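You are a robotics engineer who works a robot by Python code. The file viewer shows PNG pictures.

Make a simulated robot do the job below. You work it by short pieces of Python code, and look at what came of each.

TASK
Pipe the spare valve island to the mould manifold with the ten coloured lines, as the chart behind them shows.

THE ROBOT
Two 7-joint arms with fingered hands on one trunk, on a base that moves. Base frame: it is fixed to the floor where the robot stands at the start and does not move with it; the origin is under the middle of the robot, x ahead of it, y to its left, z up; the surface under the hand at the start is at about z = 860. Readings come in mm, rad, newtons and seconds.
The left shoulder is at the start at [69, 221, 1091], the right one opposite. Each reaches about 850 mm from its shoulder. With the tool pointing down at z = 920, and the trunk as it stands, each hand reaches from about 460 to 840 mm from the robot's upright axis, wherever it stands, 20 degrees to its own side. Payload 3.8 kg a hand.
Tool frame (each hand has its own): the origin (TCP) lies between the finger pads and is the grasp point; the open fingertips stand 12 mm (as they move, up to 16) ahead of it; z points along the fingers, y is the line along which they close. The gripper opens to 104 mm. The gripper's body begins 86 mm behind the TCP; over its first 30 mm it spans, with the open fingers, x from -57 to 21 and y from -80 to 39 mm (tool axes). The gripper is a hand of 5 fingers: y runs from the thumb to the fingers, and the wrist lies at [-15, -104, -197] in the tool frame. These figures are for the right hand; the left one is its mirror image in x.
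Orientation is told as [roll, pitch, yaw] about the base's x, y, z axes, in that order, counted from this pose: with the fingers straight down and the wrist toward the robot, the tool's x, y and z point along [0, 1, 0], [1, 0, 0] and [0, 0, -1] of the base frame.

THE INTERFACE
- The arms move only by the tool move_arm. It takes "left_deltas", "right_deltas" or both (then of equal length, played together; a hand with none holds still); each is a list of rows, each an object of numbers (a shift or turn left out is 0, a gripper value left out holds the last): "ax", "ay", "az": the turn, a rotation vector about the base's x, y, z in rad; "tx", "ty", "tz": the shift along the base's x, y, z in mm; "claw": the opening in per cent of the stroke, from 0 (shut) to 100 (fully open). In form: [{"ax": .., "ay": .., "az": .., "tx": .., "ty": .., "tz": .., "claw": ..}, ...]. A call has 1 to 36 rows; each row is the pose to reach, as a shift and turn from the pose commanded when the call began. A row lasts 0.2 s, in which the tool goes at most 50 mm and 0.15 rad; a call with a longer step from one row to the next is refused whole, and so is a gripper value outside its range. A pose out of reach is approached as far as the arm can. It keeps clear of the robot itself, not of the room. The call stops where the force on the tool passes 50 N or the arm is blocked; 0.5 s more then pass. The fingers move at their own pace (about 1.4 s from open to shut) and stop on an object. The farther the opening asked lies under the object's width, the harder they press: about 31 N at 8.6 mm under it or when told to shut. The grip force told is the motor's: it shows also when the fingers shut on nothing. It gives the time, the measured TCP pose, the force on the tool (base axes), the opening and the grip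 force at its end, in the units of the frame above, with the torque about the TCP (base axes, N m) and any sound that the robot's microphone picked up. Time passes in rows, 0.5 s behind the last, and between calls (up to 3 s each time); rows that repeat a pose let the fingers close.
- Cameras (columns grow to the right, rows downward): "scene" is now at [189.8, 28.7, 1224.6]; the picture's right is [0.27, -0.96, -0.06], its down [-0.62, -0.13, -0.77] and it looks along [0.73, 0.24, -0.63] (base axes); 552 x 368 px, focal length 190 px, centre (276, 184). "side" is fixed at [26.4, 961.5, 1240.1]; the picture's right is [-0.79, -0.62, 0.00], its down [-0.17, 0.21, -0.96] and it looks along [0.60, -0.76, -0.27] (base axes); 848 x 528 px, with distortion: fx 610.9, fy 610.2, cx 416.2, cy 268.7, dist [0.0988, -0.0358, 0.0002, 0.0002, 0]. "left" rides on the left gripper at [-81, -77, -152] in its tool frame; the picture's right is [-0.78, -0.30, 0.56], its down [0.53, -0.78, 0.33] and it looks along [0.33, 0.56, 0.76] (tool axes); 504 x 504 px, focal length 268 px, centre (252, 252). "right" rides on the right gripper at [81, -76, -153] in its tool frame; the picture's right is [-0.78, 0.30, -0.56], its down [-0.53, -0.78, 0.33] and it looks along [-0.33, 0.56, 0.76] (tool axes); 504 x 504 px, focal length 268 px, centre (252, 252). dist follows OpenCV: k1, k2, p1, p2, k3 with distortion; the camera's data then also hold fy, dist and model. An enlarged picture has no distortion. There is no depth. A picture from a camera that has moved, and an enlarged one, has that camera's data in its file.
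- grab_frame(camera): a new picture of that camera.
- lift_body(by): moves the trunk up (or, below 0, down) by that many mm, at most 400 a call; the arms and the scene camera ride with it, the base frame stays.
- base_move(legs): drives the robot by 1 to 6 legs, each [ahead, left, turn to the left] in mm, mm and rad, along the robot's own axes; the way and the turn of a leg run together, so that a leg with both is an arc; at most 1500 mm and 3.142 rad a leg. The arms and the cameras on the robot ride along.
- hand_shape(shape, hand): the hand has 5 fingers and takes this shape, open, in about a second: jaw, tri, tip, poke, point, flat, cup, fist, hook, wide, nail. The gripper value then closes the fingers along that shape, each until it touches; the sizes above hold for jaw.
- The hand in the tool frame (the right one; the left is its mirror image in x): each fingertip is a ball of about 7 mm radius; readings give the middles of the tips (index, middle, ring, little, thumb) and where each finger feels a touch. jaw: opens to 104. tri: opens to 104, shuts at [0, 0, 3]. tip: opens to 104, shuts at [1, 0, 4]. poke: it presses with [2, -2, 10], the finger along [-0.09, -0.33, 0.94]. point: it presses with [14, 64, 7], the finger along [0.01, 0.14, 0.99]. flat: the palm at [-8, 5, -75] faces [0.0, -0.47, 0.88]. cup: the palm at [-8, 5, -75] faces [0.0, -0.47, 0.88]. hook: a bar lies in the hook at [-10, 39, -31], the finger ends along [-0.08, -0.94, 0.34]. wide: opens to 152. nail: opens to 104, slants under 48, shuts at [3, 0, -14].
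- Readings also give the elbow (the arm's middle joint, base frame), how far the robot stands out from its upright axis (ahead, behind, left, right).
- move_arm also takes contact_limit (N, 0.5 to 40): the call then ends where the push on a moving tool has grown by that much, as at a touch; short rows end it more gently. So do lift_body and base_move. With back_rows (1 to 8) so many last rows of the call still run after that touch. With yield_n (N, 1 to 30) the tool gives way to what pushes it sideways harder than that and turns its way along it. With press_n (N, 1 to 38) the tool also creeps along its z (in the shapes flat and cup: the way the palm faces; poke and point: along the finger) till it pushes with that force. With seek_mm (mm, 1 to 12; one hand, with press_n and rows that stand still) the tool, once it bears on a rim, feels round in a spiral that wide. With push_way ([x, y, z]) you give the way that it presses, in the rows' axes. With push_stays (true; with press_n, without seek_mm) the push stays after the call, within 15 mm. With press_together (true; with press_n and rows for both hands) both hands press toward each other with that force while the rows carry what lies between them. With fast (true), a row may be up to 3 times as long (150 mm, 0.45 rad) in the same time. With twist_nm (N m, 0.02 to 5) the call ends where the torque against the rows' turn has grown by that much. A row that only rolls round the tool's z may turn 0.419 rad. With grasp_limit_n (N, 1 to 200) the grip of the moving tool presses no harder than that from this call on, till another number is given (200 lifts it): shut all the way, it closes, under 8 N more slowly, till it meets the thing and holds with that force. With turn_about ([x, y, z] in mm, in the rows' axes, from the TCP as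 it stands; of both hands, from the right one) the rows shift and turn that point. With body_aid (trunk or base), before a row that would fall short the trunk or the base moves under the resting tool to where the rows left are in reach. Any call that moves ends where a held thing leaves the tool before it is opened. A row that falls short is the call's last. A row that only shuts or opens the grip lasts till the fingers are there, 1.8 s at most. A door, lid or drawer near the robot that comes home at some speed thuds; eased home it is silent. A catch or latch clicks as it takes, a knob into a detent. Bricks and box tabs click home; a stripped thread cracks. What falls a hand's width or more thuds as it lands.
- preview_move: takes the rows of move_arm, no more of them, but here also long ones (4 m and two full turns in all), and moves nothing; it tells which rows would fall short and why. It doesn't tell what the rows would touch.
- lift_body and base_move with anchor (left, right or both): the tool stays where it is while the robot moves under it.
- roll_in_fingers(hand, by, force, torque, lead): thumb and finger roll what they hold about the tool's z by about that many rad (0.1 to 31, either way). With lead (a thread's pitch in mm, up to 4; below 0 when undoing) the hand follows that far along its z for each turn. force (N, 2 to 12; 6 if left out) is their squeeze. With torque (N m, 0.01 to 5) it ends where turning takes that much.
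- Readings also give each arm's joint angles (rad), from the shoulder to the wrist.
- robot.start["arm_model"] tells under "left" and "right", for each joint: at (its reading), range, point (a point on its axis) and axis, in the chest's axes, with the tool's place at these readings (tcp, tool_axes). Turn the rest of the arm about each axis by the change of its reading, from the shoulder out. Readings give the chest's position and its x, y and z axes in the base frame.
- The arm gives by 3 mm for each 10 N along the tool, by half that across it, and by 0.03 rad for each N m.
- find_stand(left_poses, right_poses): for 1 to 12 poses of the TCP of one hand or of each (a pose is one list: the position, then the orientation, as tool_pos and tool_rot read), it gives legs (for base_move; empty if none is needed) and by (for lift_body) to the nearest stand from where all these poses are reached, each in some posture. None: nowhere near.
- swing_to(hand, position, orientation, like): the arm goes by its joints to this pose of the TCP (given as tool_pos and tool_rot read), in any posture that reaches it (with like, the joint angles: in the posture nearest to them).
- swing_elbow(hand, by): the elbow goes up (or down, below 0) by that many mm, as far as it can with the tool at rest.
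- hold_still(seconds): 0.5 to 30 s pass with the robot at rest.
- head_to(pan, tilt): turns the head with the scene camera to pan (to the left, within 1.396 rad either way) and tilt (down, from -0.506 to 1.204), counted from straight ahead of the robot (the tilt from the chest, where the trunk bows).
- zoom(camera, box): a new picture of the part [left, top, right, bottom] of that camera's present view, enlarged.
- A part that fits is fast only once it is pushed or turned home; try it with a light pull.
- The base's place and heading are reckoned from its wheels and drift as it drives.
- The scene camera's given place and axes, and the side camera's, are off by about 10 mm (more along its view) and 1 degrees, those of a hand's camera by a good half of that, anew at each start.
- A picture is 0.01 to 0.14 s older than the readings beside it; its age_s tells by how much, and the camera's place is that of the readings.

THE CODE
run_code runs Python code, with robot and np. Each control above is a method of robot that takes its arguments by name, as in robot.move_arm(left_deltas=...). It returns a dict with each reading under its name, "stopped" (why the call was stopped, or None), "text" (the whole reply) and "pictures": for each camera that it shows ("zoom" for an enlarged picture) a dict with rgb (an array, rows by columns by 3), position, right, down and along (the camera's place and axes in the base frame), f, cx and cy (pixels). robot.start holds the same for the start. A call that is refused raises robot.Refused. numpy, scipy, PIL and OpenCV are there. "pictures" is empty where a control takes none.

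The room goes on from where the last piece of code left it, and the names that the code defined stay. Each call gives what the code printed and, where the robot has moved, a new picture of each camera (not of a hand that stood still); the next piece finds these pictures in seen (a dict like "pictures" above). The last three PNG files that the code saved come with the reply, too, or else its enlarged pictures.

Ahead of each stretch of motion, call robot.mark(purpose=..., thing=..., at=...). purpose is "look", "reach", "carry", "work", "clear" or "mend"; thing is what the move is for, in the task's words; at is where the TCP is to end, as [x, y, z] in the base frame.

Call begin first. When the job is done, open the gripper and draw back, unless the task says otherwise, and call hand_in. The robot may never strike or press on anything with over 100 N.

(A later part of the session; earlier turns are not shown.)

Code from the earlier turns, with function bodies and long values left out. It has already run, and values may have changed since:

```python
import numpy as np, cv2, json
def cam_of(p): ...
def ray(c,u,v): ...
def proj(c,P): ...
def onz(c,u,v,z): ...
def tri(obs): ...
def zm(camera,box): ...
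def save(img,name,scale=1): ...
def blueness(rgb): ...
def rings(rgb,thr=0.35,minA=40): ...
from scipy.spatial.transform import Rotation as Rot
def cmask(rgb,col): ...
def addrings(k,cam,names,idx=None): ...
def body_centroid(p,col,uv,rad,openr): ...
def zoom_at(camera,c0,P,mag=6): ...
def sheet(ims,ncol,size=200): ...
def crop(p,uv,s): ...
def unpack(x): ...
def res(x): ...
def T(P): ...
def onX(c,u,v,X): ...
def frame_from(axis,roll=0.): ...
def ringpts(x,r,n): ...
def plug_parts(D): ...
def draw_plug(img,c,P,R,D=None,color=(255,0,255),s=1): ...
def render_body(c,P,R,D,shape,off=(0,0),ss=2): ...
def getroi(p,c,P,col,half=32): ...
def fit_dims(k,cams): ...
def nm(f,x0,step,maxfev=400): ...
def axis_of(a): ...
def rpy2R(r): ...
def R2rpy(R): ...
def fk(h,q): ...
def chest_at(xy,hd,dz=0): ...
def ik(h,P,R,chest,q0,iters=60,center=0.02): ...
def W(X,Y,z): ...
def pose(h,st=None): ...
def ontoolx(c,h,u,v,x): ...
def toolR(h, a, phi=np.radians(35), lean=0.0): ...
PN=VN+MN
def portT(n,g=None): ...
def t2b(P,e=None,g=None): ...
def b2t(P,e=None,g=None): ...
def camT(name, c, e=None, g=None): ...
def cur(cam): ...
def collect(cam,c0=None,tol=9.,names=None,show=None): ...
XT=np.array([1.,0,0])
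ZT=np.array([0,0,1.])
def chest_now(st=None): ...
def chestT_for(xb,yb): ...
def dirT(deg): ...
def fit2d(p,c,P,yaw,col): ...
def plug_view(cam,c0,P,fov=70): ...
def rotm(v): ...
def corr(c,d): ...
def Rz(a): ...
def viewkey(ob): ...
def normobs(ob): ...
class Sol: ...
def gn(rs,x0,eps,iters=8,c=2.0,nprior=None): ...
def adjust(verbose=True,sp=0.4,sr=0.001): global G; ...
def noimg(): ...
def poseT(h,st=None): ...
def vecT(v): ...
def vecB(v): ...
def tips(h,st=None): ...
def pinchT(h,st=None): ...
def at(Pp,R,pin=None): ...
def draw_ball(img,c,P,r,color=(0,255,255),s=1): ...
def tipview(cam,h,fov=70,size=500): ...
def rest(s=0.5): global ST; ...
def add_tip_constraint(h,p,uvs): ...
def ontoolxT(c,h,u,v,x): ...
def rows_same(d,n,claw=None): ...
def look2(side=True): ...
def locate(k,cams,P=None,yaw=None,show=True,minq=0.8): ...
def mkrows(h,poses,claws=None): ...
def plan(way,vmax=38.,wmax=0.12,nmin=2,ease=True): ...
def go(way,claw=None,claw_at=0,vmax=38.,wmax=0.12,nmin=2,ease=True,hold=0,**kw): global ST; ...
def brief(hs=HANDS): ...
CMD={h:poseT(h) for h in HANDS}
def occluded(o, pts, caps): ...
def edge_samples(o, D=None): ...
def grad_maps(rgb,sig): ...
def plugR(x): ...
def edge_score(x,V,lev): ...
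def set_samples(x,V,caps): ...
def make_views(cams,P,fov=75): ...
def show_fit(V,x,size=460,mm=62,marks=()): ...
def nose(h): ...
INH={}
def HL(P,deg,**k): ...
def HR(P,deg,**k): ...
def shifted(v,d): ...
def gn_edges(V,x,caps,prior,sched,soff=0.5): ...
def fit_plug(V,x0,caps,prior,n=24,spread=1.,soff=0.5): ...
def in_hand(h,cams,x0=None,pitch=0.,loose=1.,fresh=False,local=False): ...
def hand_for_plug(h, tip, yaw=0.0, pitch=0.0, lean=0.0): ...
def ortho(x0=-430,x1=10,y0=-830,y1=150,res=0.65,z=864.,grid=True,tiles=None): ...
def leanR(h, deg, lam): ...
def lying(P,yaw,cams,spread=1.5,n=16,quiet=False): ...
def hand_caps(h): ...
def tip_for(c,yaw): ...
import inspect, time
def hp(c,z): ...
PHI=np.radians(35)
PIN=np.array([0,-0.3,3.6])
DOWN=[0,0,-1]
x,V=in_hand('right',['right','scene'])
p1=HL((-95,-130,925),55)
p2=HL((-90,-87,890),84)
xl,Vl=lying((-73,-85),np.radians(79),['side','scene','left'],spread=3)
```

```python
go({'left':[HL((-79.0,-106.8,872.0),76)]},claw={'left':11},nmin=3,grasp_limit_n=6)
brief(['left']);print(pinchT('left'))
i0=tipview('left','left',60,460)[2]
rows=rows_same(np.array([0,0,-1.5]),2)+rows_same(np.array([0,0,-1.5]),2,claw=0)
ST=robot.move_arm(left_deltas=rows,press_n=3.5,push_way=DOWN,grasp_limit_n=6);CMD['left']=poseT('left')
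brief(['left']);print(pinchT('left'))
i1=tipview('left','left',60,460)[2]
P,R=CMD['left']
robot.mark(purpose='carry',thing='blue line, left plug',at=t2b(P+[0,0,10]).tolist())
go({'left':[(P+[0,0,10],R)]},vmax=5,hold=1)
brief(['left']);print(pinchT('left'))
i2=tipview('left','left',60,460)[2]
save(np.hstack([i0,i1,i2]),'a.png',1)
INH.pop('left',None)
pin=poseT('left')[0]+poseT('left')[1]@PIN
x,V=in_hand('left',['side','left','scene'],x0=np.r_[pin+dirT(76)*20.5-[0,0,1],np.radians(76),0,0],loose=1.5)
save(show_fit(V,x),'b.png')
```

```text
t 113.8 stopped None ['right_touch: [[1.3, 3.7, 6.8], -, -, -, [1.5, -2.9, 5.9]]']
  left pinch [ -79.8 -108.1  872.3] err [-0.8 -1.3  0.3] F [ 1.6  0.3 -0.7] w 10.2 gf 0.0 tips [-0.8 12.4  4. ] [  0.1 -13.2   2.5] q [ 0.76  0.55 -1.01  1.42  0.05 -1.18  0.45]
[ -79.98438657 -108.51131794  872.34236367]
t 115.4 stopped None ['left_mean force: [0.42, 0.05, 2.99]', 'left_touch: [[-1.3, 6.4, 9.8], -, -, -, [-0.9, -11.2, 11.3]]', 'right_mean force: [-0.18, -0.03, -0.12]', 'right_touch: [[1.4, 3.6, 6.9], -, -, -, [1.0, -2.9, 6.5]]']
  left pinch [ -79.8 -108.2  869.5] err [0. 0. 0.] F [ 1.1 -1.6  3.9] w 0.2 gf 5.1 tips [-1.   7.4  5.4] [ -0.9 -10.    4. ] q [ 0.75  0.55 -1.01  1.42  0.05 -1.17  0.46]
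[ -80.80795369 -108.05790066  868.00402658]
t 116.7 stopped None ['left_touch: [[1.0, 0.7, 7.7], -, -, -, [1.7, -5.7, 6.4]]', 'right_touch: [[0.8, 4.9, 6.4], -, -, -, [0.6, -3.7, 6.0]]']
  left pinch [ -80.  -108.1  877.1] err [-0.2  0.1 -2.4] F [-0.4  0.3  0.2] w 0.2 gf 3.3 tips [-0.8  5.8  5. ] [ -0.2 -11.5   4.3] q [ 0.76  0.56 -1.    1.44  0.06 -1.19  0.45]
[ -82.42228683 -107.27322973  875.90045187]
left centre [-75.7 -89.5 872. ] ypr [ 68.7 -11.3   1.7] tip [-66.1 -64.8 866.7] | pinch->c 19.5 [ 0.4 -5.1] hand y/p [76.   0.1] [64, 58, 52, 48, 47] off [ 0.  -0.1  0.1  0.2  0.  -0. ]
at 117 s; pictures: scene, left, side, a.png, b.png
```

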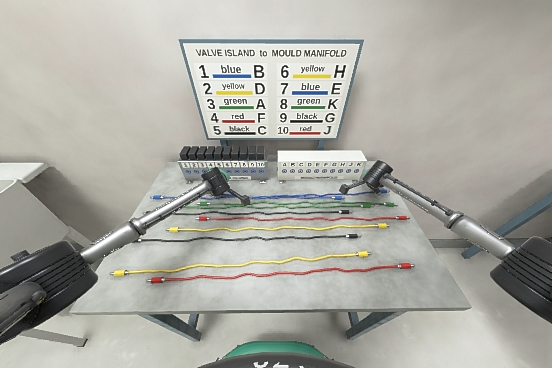

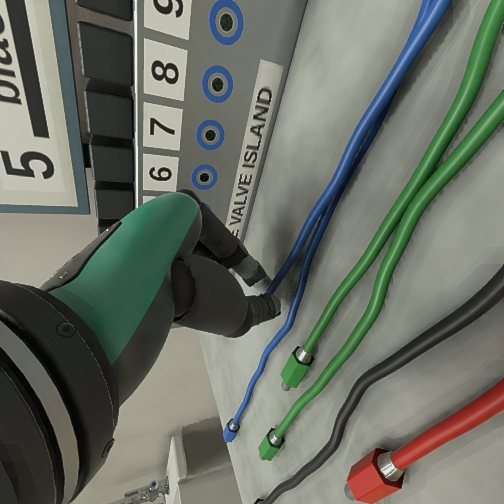

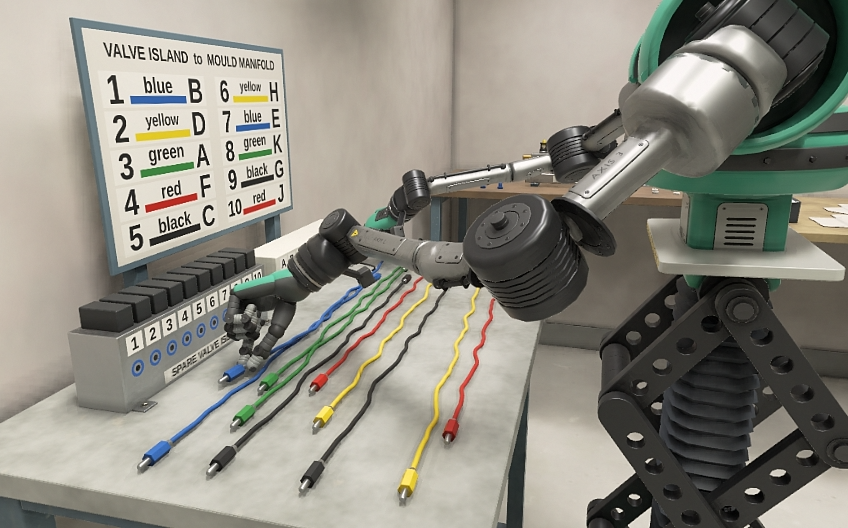

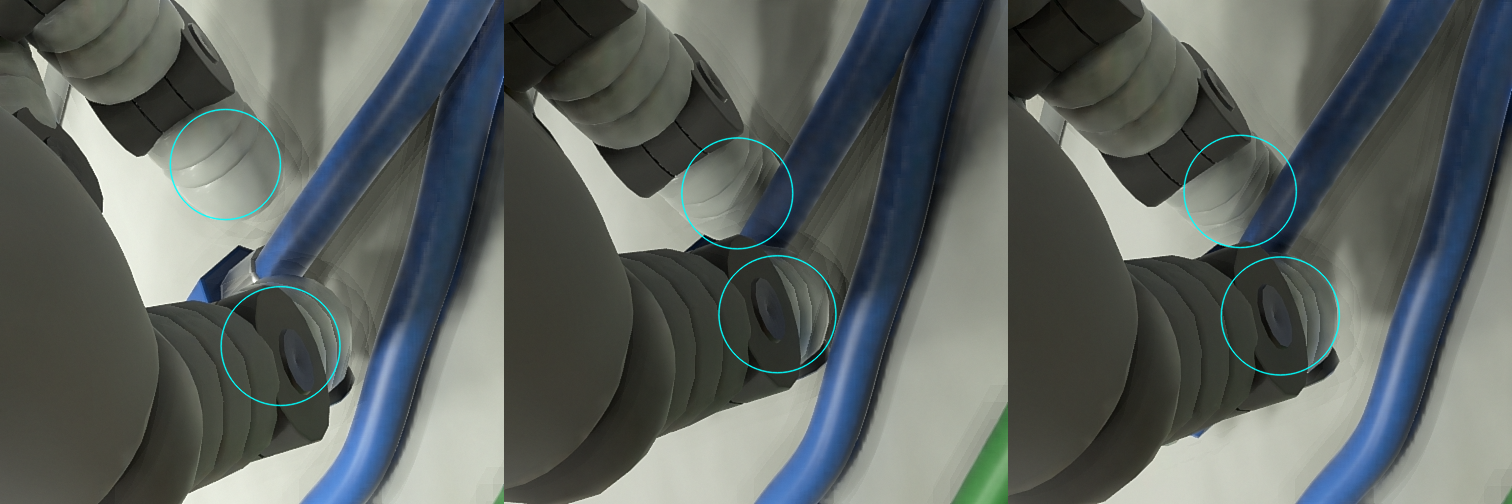

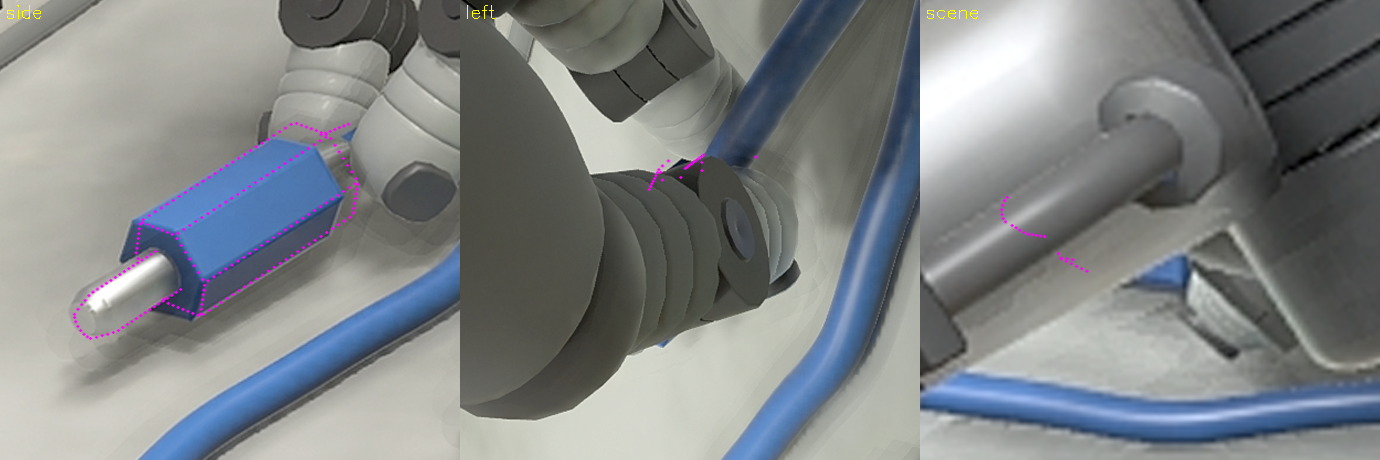

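```python
from scipy.special import ellipk,ellipe
_th=np.radians(np.linspace(0,125,251));_m=np.sin(_th/2)**2;_dl=2*ellipe(_m)/ellipk(_m)-1
def theta_of(d,L=629.): return np.degrees(np.interp(-d/L,-_dl,_th))
def pinP(h):
    P,R=CMD[h];return P+R@PIN
def yaw_of(h):
    n=nose(h);return np.degrees(np.arctan2(n[1],n[0]))
def carry_way(tl,tr,zmid=945.,n=8,xmid=None,pitch_mid=0.):
    a,b=pinP('left'),pinP('right');ya,yb=yaw_of('left'),yaw_of('right');tl=np.array(tl,float);tr=np.array(tr,float)
    d0=np.linalg.norm((a-b)[:2]);d1=np.linalg.norm((tl-tr)[:2]);L=max(d0+1.5,627.)
    t0,t1=theta_of(d0,L),theta_of(d1,L);W={'left':[],'right':[]}
    for s in np.linspace(0,1,n+1)[1:]:
        th=t0+(t1-t0)*s;d=L*np.interp(np.radians(th),_th,_dl);u=(d0-d)/(d0-d1)
        pl=a+(tl-a)*u;pr=b+(tr-b)*u
        if xmid is not None:
            w=np.sin(np.pi*s)**.8
            pl[0]+=(xmid-(a[0]+tl[0])/2)*w;pr[0]+=(xmid-(b[0]+tr[0])/2)*w
        for p,p0,p1 in((pl,a,tl),(pr,b,tr)): p[2]=np.interp(s,[0,.25,.5,.8,1],[p0[2],p0[2]+.8*(zmid-p0[2]),zmid,max(zmid-3,p1[2]),p1[2]])
        ch=np.degrees(np.arctan2((pl-pr)[1],(pl-pr)[0]))
        ch0=np.degrees(np.arctan2((a-b)[1],(a-b)[0]))
        yl=ch-th+(ya-(ch0-t0))*(1-s)+(0-(90-t1))*s**2;yr=ch-180+th+(yb-(ch0-180+t0))*(1-s)+(0-(-90+t1))*s**2
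        pm=np.radians(pitch_mid)*np.sin(np.pi*s)
        for h,p,y in(('left',pl,yl),('right',pr,yr)):
            ax=dirT(y)*np.cos(pm)+ZT*np.sin(pm);W[h].append(at(p,toolR(h,ax,PHI)))
    return W
def showW(W):
    for h in W:
        print(h,[ (np.round(P+R@PIN).tolist(),int(np.degrees(np.arctan2(*(R@np.array([(-1 if h=='right' else 1)*np.cos(PHI),0,np.sin(PHI)]))[1::-1])))) for P,R in W[h]])
ST=robot.move_arm(left_deltas=rows_same(np.zeros(3),2,claw=0),grasp_limit_n=24)
brief()
tl=portT('7')+[-64,0,2];tr=portT('E')+[-64,0,2]
print(tl,tr)
W=carry_way(tl,tr,zmid=945,xmid=-85);showW(W)
```

```text
t 117.3 stopped None ['left_mean force: [0.36, 0.22, 0.02]', 'left_touch: [[0.6, 1.3, 6.6], -, -, -, [1.3, -4.2, 7.1]]', 'right_mean force: [-0.27, 0.29, -0.4]', 'right_touch: [[0.4, 4.3, 7.0], -, -, -, [1.2, -3.0, 6.5]]']
  left pinch [ -80.2 -108.   876.9] err [-0.4  0.2 -2.6] F [0.5 0.8 0.5] w 0.2 gf 4.9 tips [-0.4  7.6  5.5] [ -0.1 -11.3   3.9] q [ 0.76  0.56 -1.    1.44  0.06 -1.19  0.45]
  right pinch [ -78.7 -733.2  875.6] err [-1.1 -0.9 -3.2] F [ 0.4 -0.7 -0.6] w 0.1 gf 10.9 tips [1.1 9.2 5.3] [-0.6 -7.7  3.2] q [ 0.82  0.7  -0.99  1.25  0.17 -1.11  0.51]
[ -64.         -191.74336431  912.21546787] [ -64.         -507.33564346  912.21546787]
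left [([-85.0, -111.0, 906.0], 66), ([-88.0, -117.0, 932.0], 57), ([-89.0, -125.0, 938.0], 48), ([-88.0, -135.0, 945.0], 39), ([-85.0, -146.0, 944.0], 29), ([-80.0, -160.0, 942.0], 19), ([-73.0, -175.0, 931.0], 9), ([-64.0, -192.0, 912.0], 0)]
right [([-84.0, -724.0, 905.0], -80), ([-87.0, -709.0, 932.0], -69), ([-88.0, -688.0, 938.0], -58), ([-88.0, -661.0, 945.0], -47), ([-85.0, -629.0, 944.0], -35), ([-80.0, -592.0, 942.0], -23), ([-73.0, -552.0, 931.0], -11), ([-64.0, -507.0, 912.0], 0)]
at 117 s; pictures: scene, side
```

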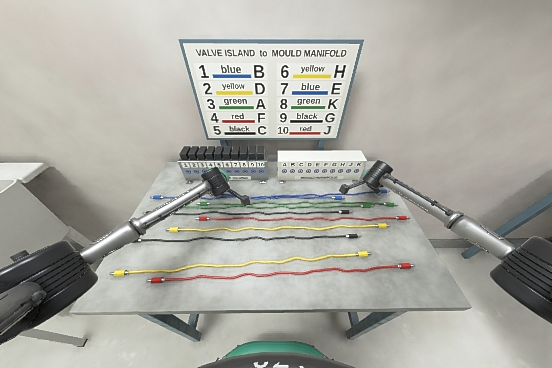

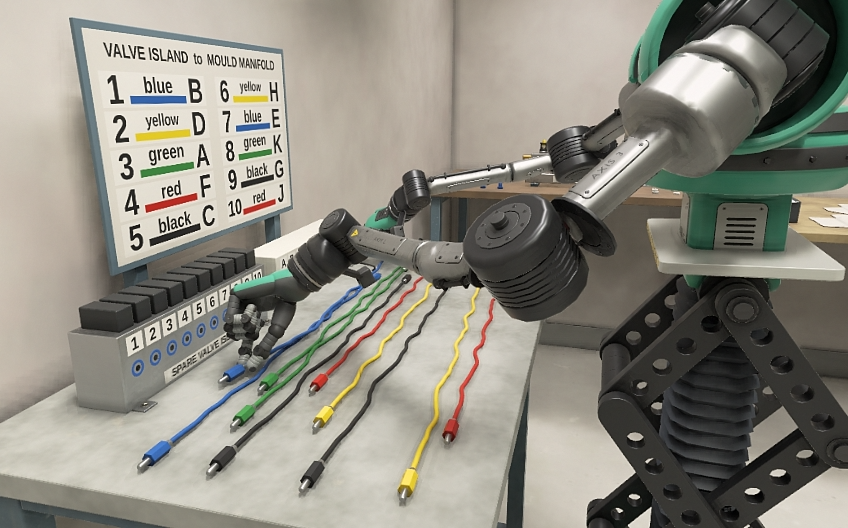

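```python
robot.mark(purpose='carry',thing='blue line to ports 7 and E',at=t2b(W['left'][-1][0]).tolist())
go({h:W[h][:4] for h in W},vmax=20,wmax=0.09)
brief()
INH.pop('left',None)
pin=poseT('left')[0]+poseT('left')[1]@PIN
x,V=in_hand('left',['side','right','scene'],x0=np.r_[pin+nose('left')*20.5-[0,0,1],np.radians(yaw_of('left')),0,0],loose=1.5)
x2,V2=in_hand('right',['side','left','scene'])
save(np.vstack([show_fit(V,x),show_fit(V2,x2)]) if len(V)==len(V2) else np.hstack([show_fit(V,x,300),show_fit(V2,x2,300)]),'a.png')
```

```text
t 119.7 stopped None ['left_touch: [[1.3, 1.1, 7.2], -, -, -, [0.9, -4.8, 6.7]]', 'right_touch: [[1.3, 4.2, 6.5], -, -, -, [1.2, -3.6, 6.8]]']
  left pinch [ -87.5 -133.5  944.3] err [ 0.4  1.  -0.7] F [0.3 0.5 0.5] w 0.2 gf 5.4 tips [-0.4  7.6  5.5] [ -0.1 -11.3   3.9] q [ 0.81  0.85 -1.01  1.72  0.56 -0.84 -0.16]
  right pinch [ -89.3 -662.7  942.4] err [-1.8 -1.4 -2.5] F [ 0.5 -0.   0.6] w 0.1 gf 10.9 tips [1.1 9.2 5.3] [-0.6 -7.7  3.2] q [ 0.83  1.01 -1.02  1.64  0.68 -0.72 -0.18]
left centre [ -70.1 -116.1  944.9] ypr [43.5 -0.8 21. ] tip [-50.6 -97.5 944.6] | pinch->c 24.6 [2.6 0.6] hand y/p [39.2  0.2] [59, 56, 56, 55, 38] off [ 0.1  0.1 -0.1 -0.1]
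right centre [ -73.1 -677.7  943.6] ypr [-41.4  -4.6 -17.5] tip [ -52.9 -695.5  941.5] | pinch->c 22.0 [1.9 1.3] hand y/p [-47.5  -0.2] [13, 12, 10, 10, 7] off [-0.1 -0.1 -0.  -0. ]
at 120 s; pictures: scene, right, left, side, a.png
```

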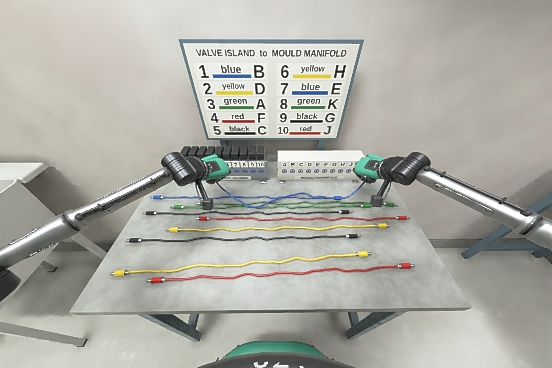

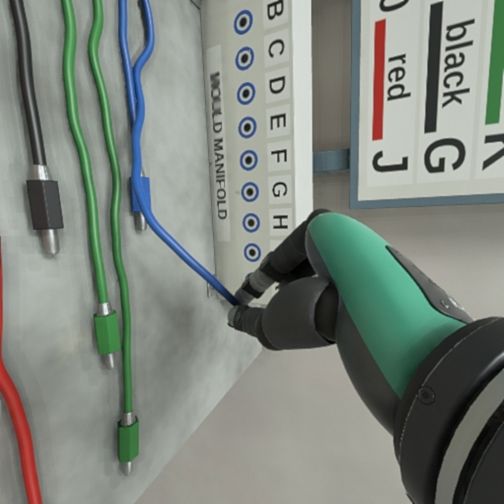

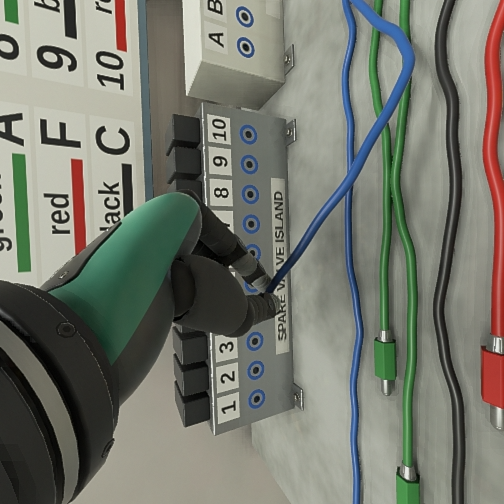

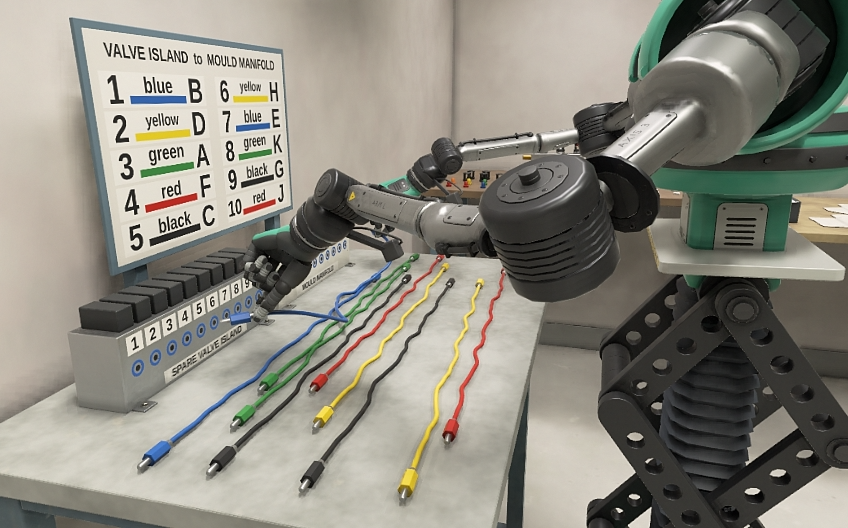

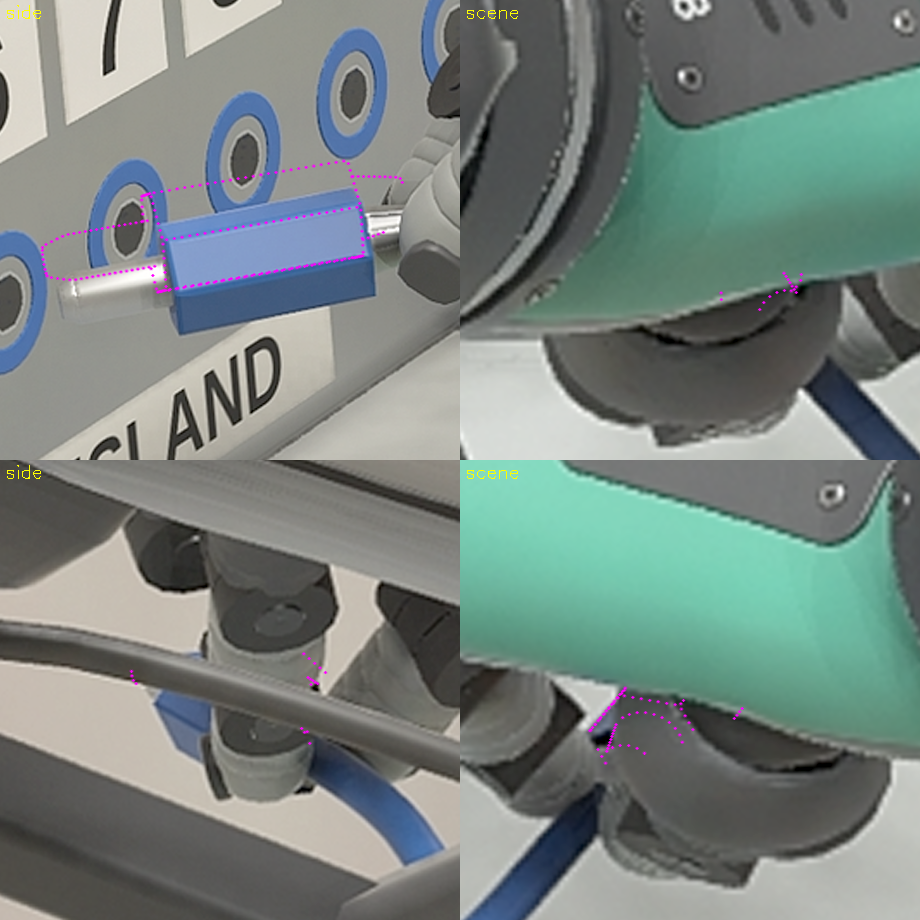

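```python
def HP(h,p,yaw,pitch=0.,lean=0.):
    pm=np.radians(pitch);return at(p,toolR(h,dirT(yaw)*np.cos(pm)+ZT*np.sin(pm),PHI,lean=np.radians(lean)))
def pair(x,yc,d,z,yaw,pitch=0.):
    return HP('left',(x,yc+d/2,z),yaw,pitch),HP('right',(x,yc-d/2,z),-yaw,pitch)
ws=[pair(-130,-390,540,1000,48,10),pair(-195,-375,510,1025,42,14),pair(-190,-360,420,1005,25,12),pair(-130,-352,345,960,8,5)]
W={'left':[w[0] for w in ws]+[HP('left',tl,0)],'right':[w[1] for w in ws]+[HP('right',tr,0)]}
pl=plan(W,30,0.11,2,True);print(len(pl['left']))
r=robot.preview_move(left_deltas=mkrows('left',pl['left']),right_deltas=mkrows('right',pl['right']));print(r['text'][:600])
print(ST['left_touch'],ST['right_touch'])
```

```text
15
every row is in reach
left fingertips at the last pose, as now bent (base frame): [[748.0, 408.0, 908.0], [721.0, 407.0, 962.0], [728.0, 414.0, 977.0], [733.0, 417.0, 988.0], [741.0, 425.0, 910.0]]
right fingertips at the last pose, as now bent (base frame): [[868.0, 133.0, 909.0], [846.0, 112.0, 967.0], [856.0, 113.0, 981.0], [863.0, 115.0, 992.0], [875.0, 118.0, 910.0]]
[[1.3, 1.1, 7.2], None, None, None, [0.9, -4.8, 6.7]] [[1.3, 4.2, 6.5], None, None, None, [1.2, -3.6, 6.8]]
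at 120 s; pictures: scene, side
```

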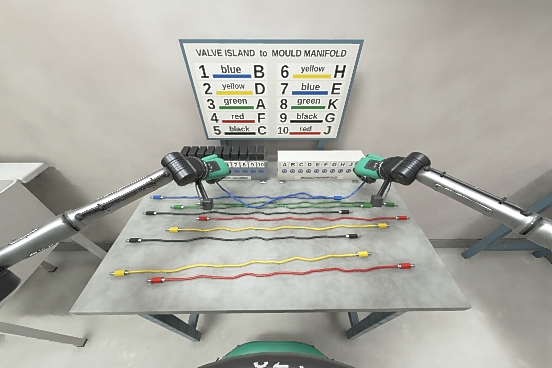

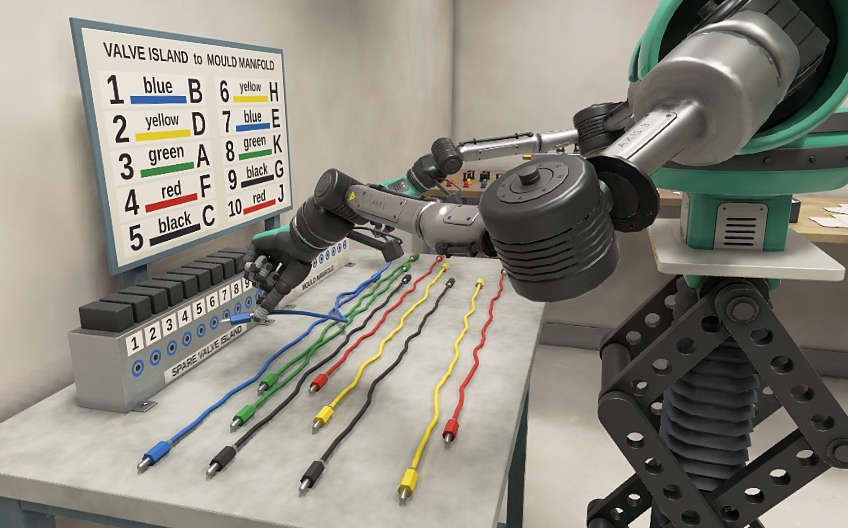

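```python
go(W,vmax=26,wmax=0.10)
brief()
ims=[]
for h,cams in(('left',['side','right']),('right',['side','left'])):
    P=pinchT(h)+[25,0,0];row=[]
    for cam in cams:
        v=plug_view(cam,cam_of(cur(cam)),P,110)
        im=np.zeros((420,600,3),np.uint8)
        if v is not None:
            a=v[0]['rgb'];a=cv2.resize(a,(int(a.shape[1]*420/a.shape[0]),420),interpolation=cv2.INTER_CUBIC);a=a[:,max(0,(a.shape[1]-600)//2):][:,:600];im[:,:a.shape[1]]=a
        row.append(im)
    ims.append(np.hstack(row))
save(np.vstack(ims),'a.png')
```

```text
t 123.6 stopped None ['left_touch: [[0.3, 1.7, 7.3], -, -, -, [0.8, -5.0, 6.4]]', 'right_touch: [[1.4, 1.8, 6.2], -, -, -, [1.2, -4.2, 7.4]]']
  left pinch [ -64.  -192.9  910.8] err [ 0.  -1.1 -1.5] F [0.  0.5 0.7] w 0.2 gf 5.0 tips [-0.4  7.6  5.5] [ -0.1 -11.3   3.9] q [ 1.    0.74 -1.2   1.32  1.64 -0.64 -1.5 ]
  right pinch [ -64.2 -508.2  910.2] err [-0.1 -0.8 -2. ] F [ 0.5 -0.2 -0.3] w 0.1 gf 5.6 tips [0.4 5.  5.2] [ 0.  -9.7  3.9] q [ 1.01  0.73 -1.2   1.28  1.71 -0.67 -1.59]
at 124 s; pictures: scene, right, left, side, a.png
```

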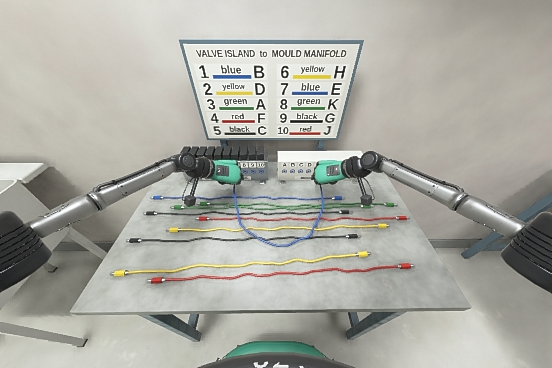

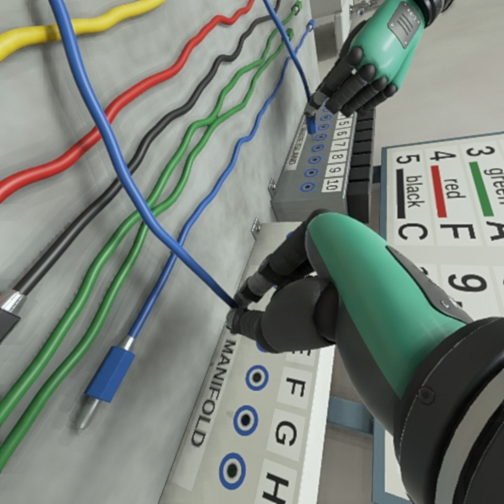

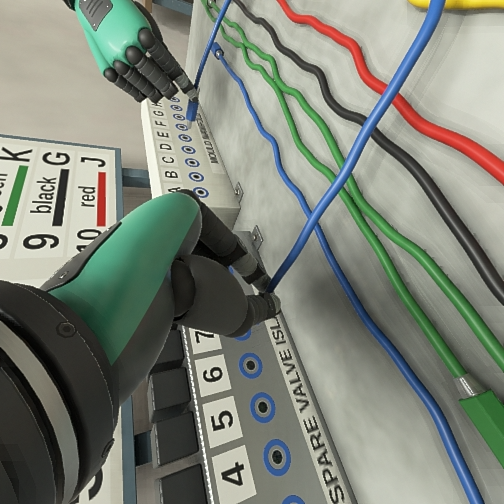

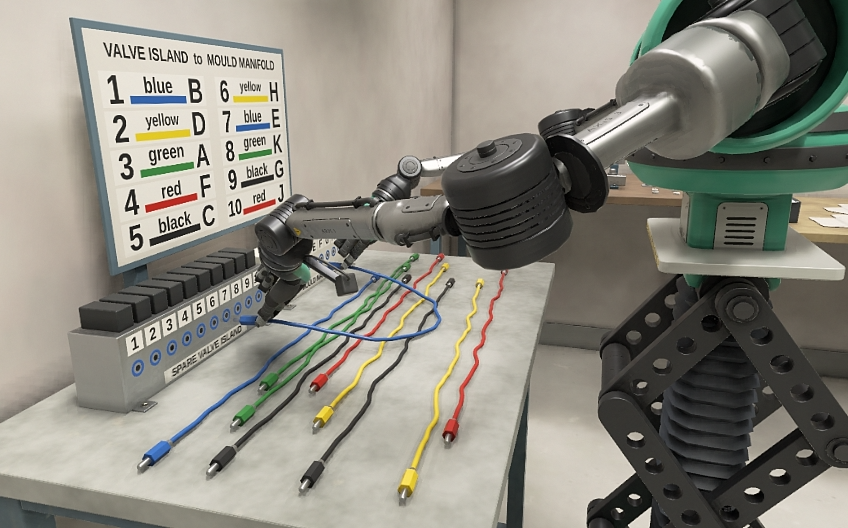

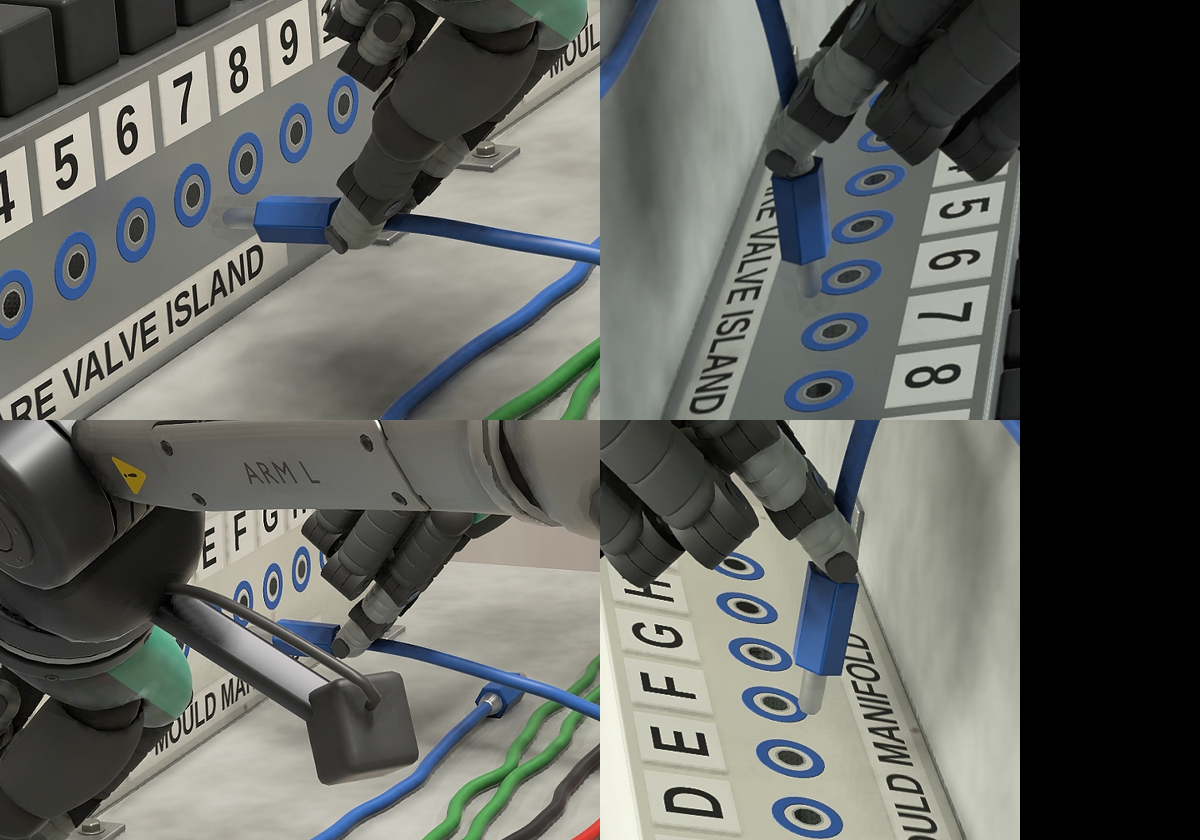

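```python
TUBE={}
def tubeP(h,upd=True):
    t=ST[h+'_touch'] if h+'_touch' in ST else None
    if upd and t and t[0] is not None and t[4] is not None:
        m=(np.array(t[0])+np.array(t[4]))/2
        TUBE[h]=m if h not in TUBE else .5*TUBE[h]+.5*m
    P,R=poseT(h);return P+R@TUBE[h]
def ring_shift(v,P,rad=75,verbose=False):
    # turn the camera so that the port rings near P fall where they are seen
    c=v['c'];ds=[]
    for u,w,A in rings(v['p']['rgb']):
        dd=ray(c,u,w);Q=c['position']+dd*(-c['position'][0]/dd[0])
        es=[np.linalg.norm(portT(m)-Q) for m in PN];m=PN[int(np.argmin(es))]
        Aexp=np.pi*10.3**2*(c['f']/((Q-c['position'])@c['along']))**2*abs(dd[0])/(dd@c['along'])
        d=(np.array([u,w])-proj(c,portT(m)))/v['pxmm']
        if np.linalg.norm(d)<3 and 0.88<A/Aexp<1.15 and np.linalg.norm(portT(m)-P)<rad: ds.append(d)
        if verbose: print('  ',v['cam'],m,np.round(d,2),round(A/Aexp,2))
    if ds:
        d=np.median(ds,0);c=dict(c);c['cx']+=d[0]*v['pxmm'];c['cy']+=d[1]*v['pxmm'];v['c']=c;v['ring']=(len(ds),np.round(d,1))
    else: v['ring']=(0,None)
def held(h,cams,x0=None,wide=True,fov=95,verbose=False,soff=0.35,port=None):
    P,R=poseT(h);tp=tubeP(h);n=nose(h);y0=np.arctan2(n[1],n[0]);p0=np.arcsin(n[2])
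    V=make_views(cams,tp+n*28,fov);caps=hand_caps('left')+hand_caps('right')
    for v in V: ring_shift(v,tp+n*50,verbose=verbose);v['c0']=v['c']
    def pr(x):
        F=plugR(x);q=F.T@(x[:3]-tp)
        return np.array([(q[0]-20.5)/3,q[1]/.9,q[2]/.9,(x[3]-y0)/.12,(x[4]-p0)/.3])
    def seed(y,p,r,s):
        x=np.r_[0,0,0,y,p,r];x[:3]=tp+plugR(x)[:,0]*s;return x
    if h in INH and not wide:
        c_,Rp=INH[h];a=R@Rp[:,0];F=frame_from(a).T@R@Rp;ya,pa,ra=np.arctan2(a[1],a[0]),np.arcsin(a[2]),np.arctan2(F[2,1],F[1,1]);s0=(P+R@c_-tp)@a
        S=[seed(ya+dy,pa+dp,ra,s0) for dy in(-.06,0,.06) for dp in(-.14,-.07,0,.07,.14)]
    else: S=[seed(y0+dy,p0+dp,r,s) for dy in(-.1,0,.1) for dp in np.arange(-.36,.37,.12) for r in(-.35,0,.35) for s in(19,23)]
    rs=[gn_edges(V,x,caps,pr,[2,1.6,1.2,1,.8,.6],soff) for x in S];rs.sort(key=lambda r:-r[1])
    rs=[gn_edges(V,r[0][:6],caps,pr,[1.2,1,.8,.6,.5,.45,.4,.4,.35],soff) for r in rs[:6]];rs.sort(key=lambda r:-r[1])
    z=rs[0][0]
    for i,v in enumerate(V): v['c']=shifted(v,z[6+2*i:8+2*i])
    z[5]=(z[5]+np.pi/6)%(np.pi/3)-np.pi/6;x=z[:6];set_samples(x,V,caps);Rp=plugR(x)
    INH[h]=(R.T@(x[:3]-P),R.T@Rp);tip=x[:3]+27*Rp[:,0]
    alt=np.array([r[0][:3]+27*plugR(r[0])[:,0] for r in rs[:4]])
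    print(h,'tip',np.round(tip-(portT(port) if port else 0),1),'ypr',np.round(np.degrees(x[3:]),1),'tube->c',np.round(Rp.T@(x[:3]-tp),1),'hand y/p',np.round(np.degrees([y0,p0]),1),[int(r[1]) for r in rs],'spread',np.round(np.ptp(alt,axis=0),1),'off',np.round(z[6:],1),[(v['cam'],v['ring']) for v in V])
    return x,V
t0=time.time()
xL,VL=held('left',['side','right'],port='7',verbose=True)
xR,VR=held('right',['side','left'],port='E',verbose=True)
print(time.time()-t0)
save(np.vstack([show_fit(VL,xL,mm=75,marks=[portT('7')]),show_fit(VR,xR,mm=75,marks=[portT('E')])]),'a.png')
```

```text
   side 4 [ 0.01 -0.06] 1.05
   side 5 [ 0.   -0.08] 1.05
   side 6 [ 0.03 -0.1 ] 1.05
   side 7 [ 0.01 -0.07] 1.04
   side 8 [ 0.03 -0.07] 1.04
   side 9 [ 0.04 -0.07] 1.04
   side 10 [ 0.04 -0.1 ] 1.05
   right 8 [1.39 0.69] 1.04
   right 7 [1.38 0.64] 1.03
   right 6 [1.6  0.53] 1.0
   right 5 [1.35 0.53] 1.04
   right 4 [1.37 0.49] 1.05
left tip [-12.7   1.9  -5.5] ypr [ 2.7 -3.5  3.4] tube->c [22.1 -0.6 -0.7] hand y/p [0.1 0. ] [129, 129, 129, 129, 129, 129] spread [0. 0. 0.] off [ 0.1  0.  -0.1  0.1] [('side', (5, array([ 0. , -0.1]))), ('right', (4, array([1.4, 0.6])))]
   side G [0.03 0.01] 1.02
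   side H [0.04 0.02] 1.02
   left H [ 0.25 -0.  ] 1.01
   left G [ 0.23 -0.  ] 1.01
   left F [-0.19 -0.06] 0.97
   left E [ 0.15 -0.02] 1.02
   left D [ 0.1  -0.03] 1.02
right tip [-17.    2.2  -2.3] ypr [4.3 2.4 4.7] tube->c [19.5  0.3 -1. ] hand y/p [-0.4 -0.4] [127, 127, 127, 127, 127, 127] spread [0. 0. 0.] off [-0.  -0.1  0.2  0. ] [('side', (1, array([0., 0.]))), ('left', (4, array([ 0.1, -0. ])))]
37.84686207771301
at 124 s; pictures: a.png
```

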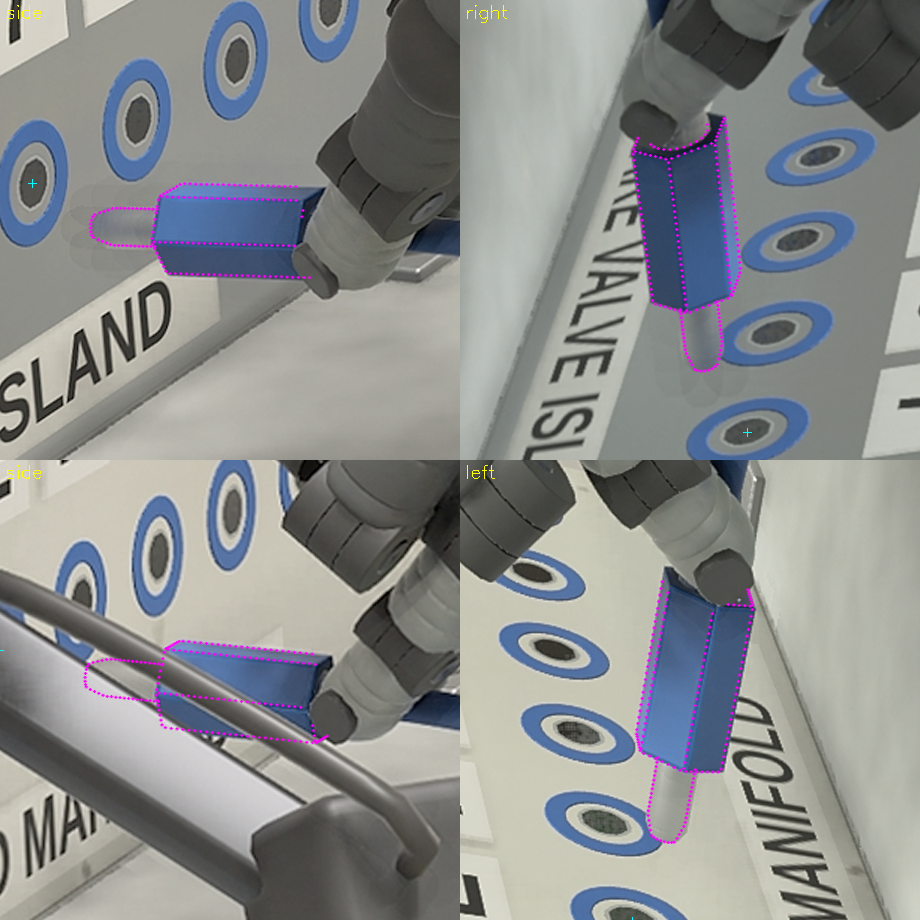

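```python
def aim(h,x,port,gap=4.,rot=1.,dz=0.):
    P,R=poseT(h);Pc,Rc=CMD[h];a=plugR(x)[:,0];tip=x[:3]+27*a
    w=np.cross(a,XT);ang=np.arcsin(np.linalg.norm(w));dR=Rot.from_rotvec(w/max(np.linalg.norm(w),1e-9)*ang*rot).as_matrix()
    Pn=portT(port)+[-gap,0,dz]+dR@(P-tip)
    return (Pc+(Pn-P),dR@Rc)
W={'left':[aim('left',xL,'7')],'right':[aim('right',xR,'E')]}
robot.mark(purpose='carry',thing='blue line to ports 7 and E',at=t2b(W['left'][-1][0]).tolist())
go(W,vmax=6,nmin=3)
brief()
xL,VL=held('left',['side','right'],port='7',wide=False)
xR,VR=held('right',['side','left'],port='E',wide=False)
save(np.vstack([show_fit(VL,xL,mm=75,marks=[portT('7')]),show_fit(VR,xR,mm=75,marks=[portT('E')])]),'a.png')
```

```text
t 125.0 stopped None ['left_touch: [[1.0, 1.9, 6.7], -, -, -, [1.8, -4.9, 7.1]]', 'right_touch: [[1.3, 2.7, 7.1], -, -, -, [0.9, -5.0, 6.6]]']
  left pinch [ -56.4 -190.9  913. ] err [-0.8  0.4 -1.6] F [-0.2 -0.  -0.1] w 0.2 gf 4.9 tips [-0.4  7.6  5.5] [ -0.1 -11.3   3.9] q [ 0.97  0.73 -1.16  1.3   1.69 -0.63 -1.65]
  right pinch [ -52.  -505.7  914.1] err [-1.1  0.3 -2.5] F [-0.2 -0.5 -0.2] w 0.1 gf 5.2 tips [0.4 5.  5.2] [ 0.  -9.7  3.9] q [ 1.05  0.69 -1.23  1.23  1.64 -0.67 -1.45]
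left tip [-4.4 -0.5 -0.9] ypr [-0.2  0.3  2. ] tube->c [22.2 -2.4 -1.9] hand y/p [-2.7  3.4] [117, 117, 117, 117, 115, 68] spread [0. 0. 0.] off [ 0.2 -0.3 -0.5  0.2] [('side', (3, array([ 0., -0.]))), ('right', (0, None))]
right tip [-5.2  4.4  0.8] ypr [ 4.3  1.4 10.3] tube->c [19.3  0.1 -0.8] hand y/p [-4.9 -2.4] [130, 130, 130, 130, 130, 130] spread [0. 0. 0.] off [-0.1 -0.1  0.2 -0. ] [('side', (1, array([ 0.1, -0. ]))), ('left', (2, array([-0.4, -1.3])))]
at 125 s; pictures: scene, right, left, side, a.png
```

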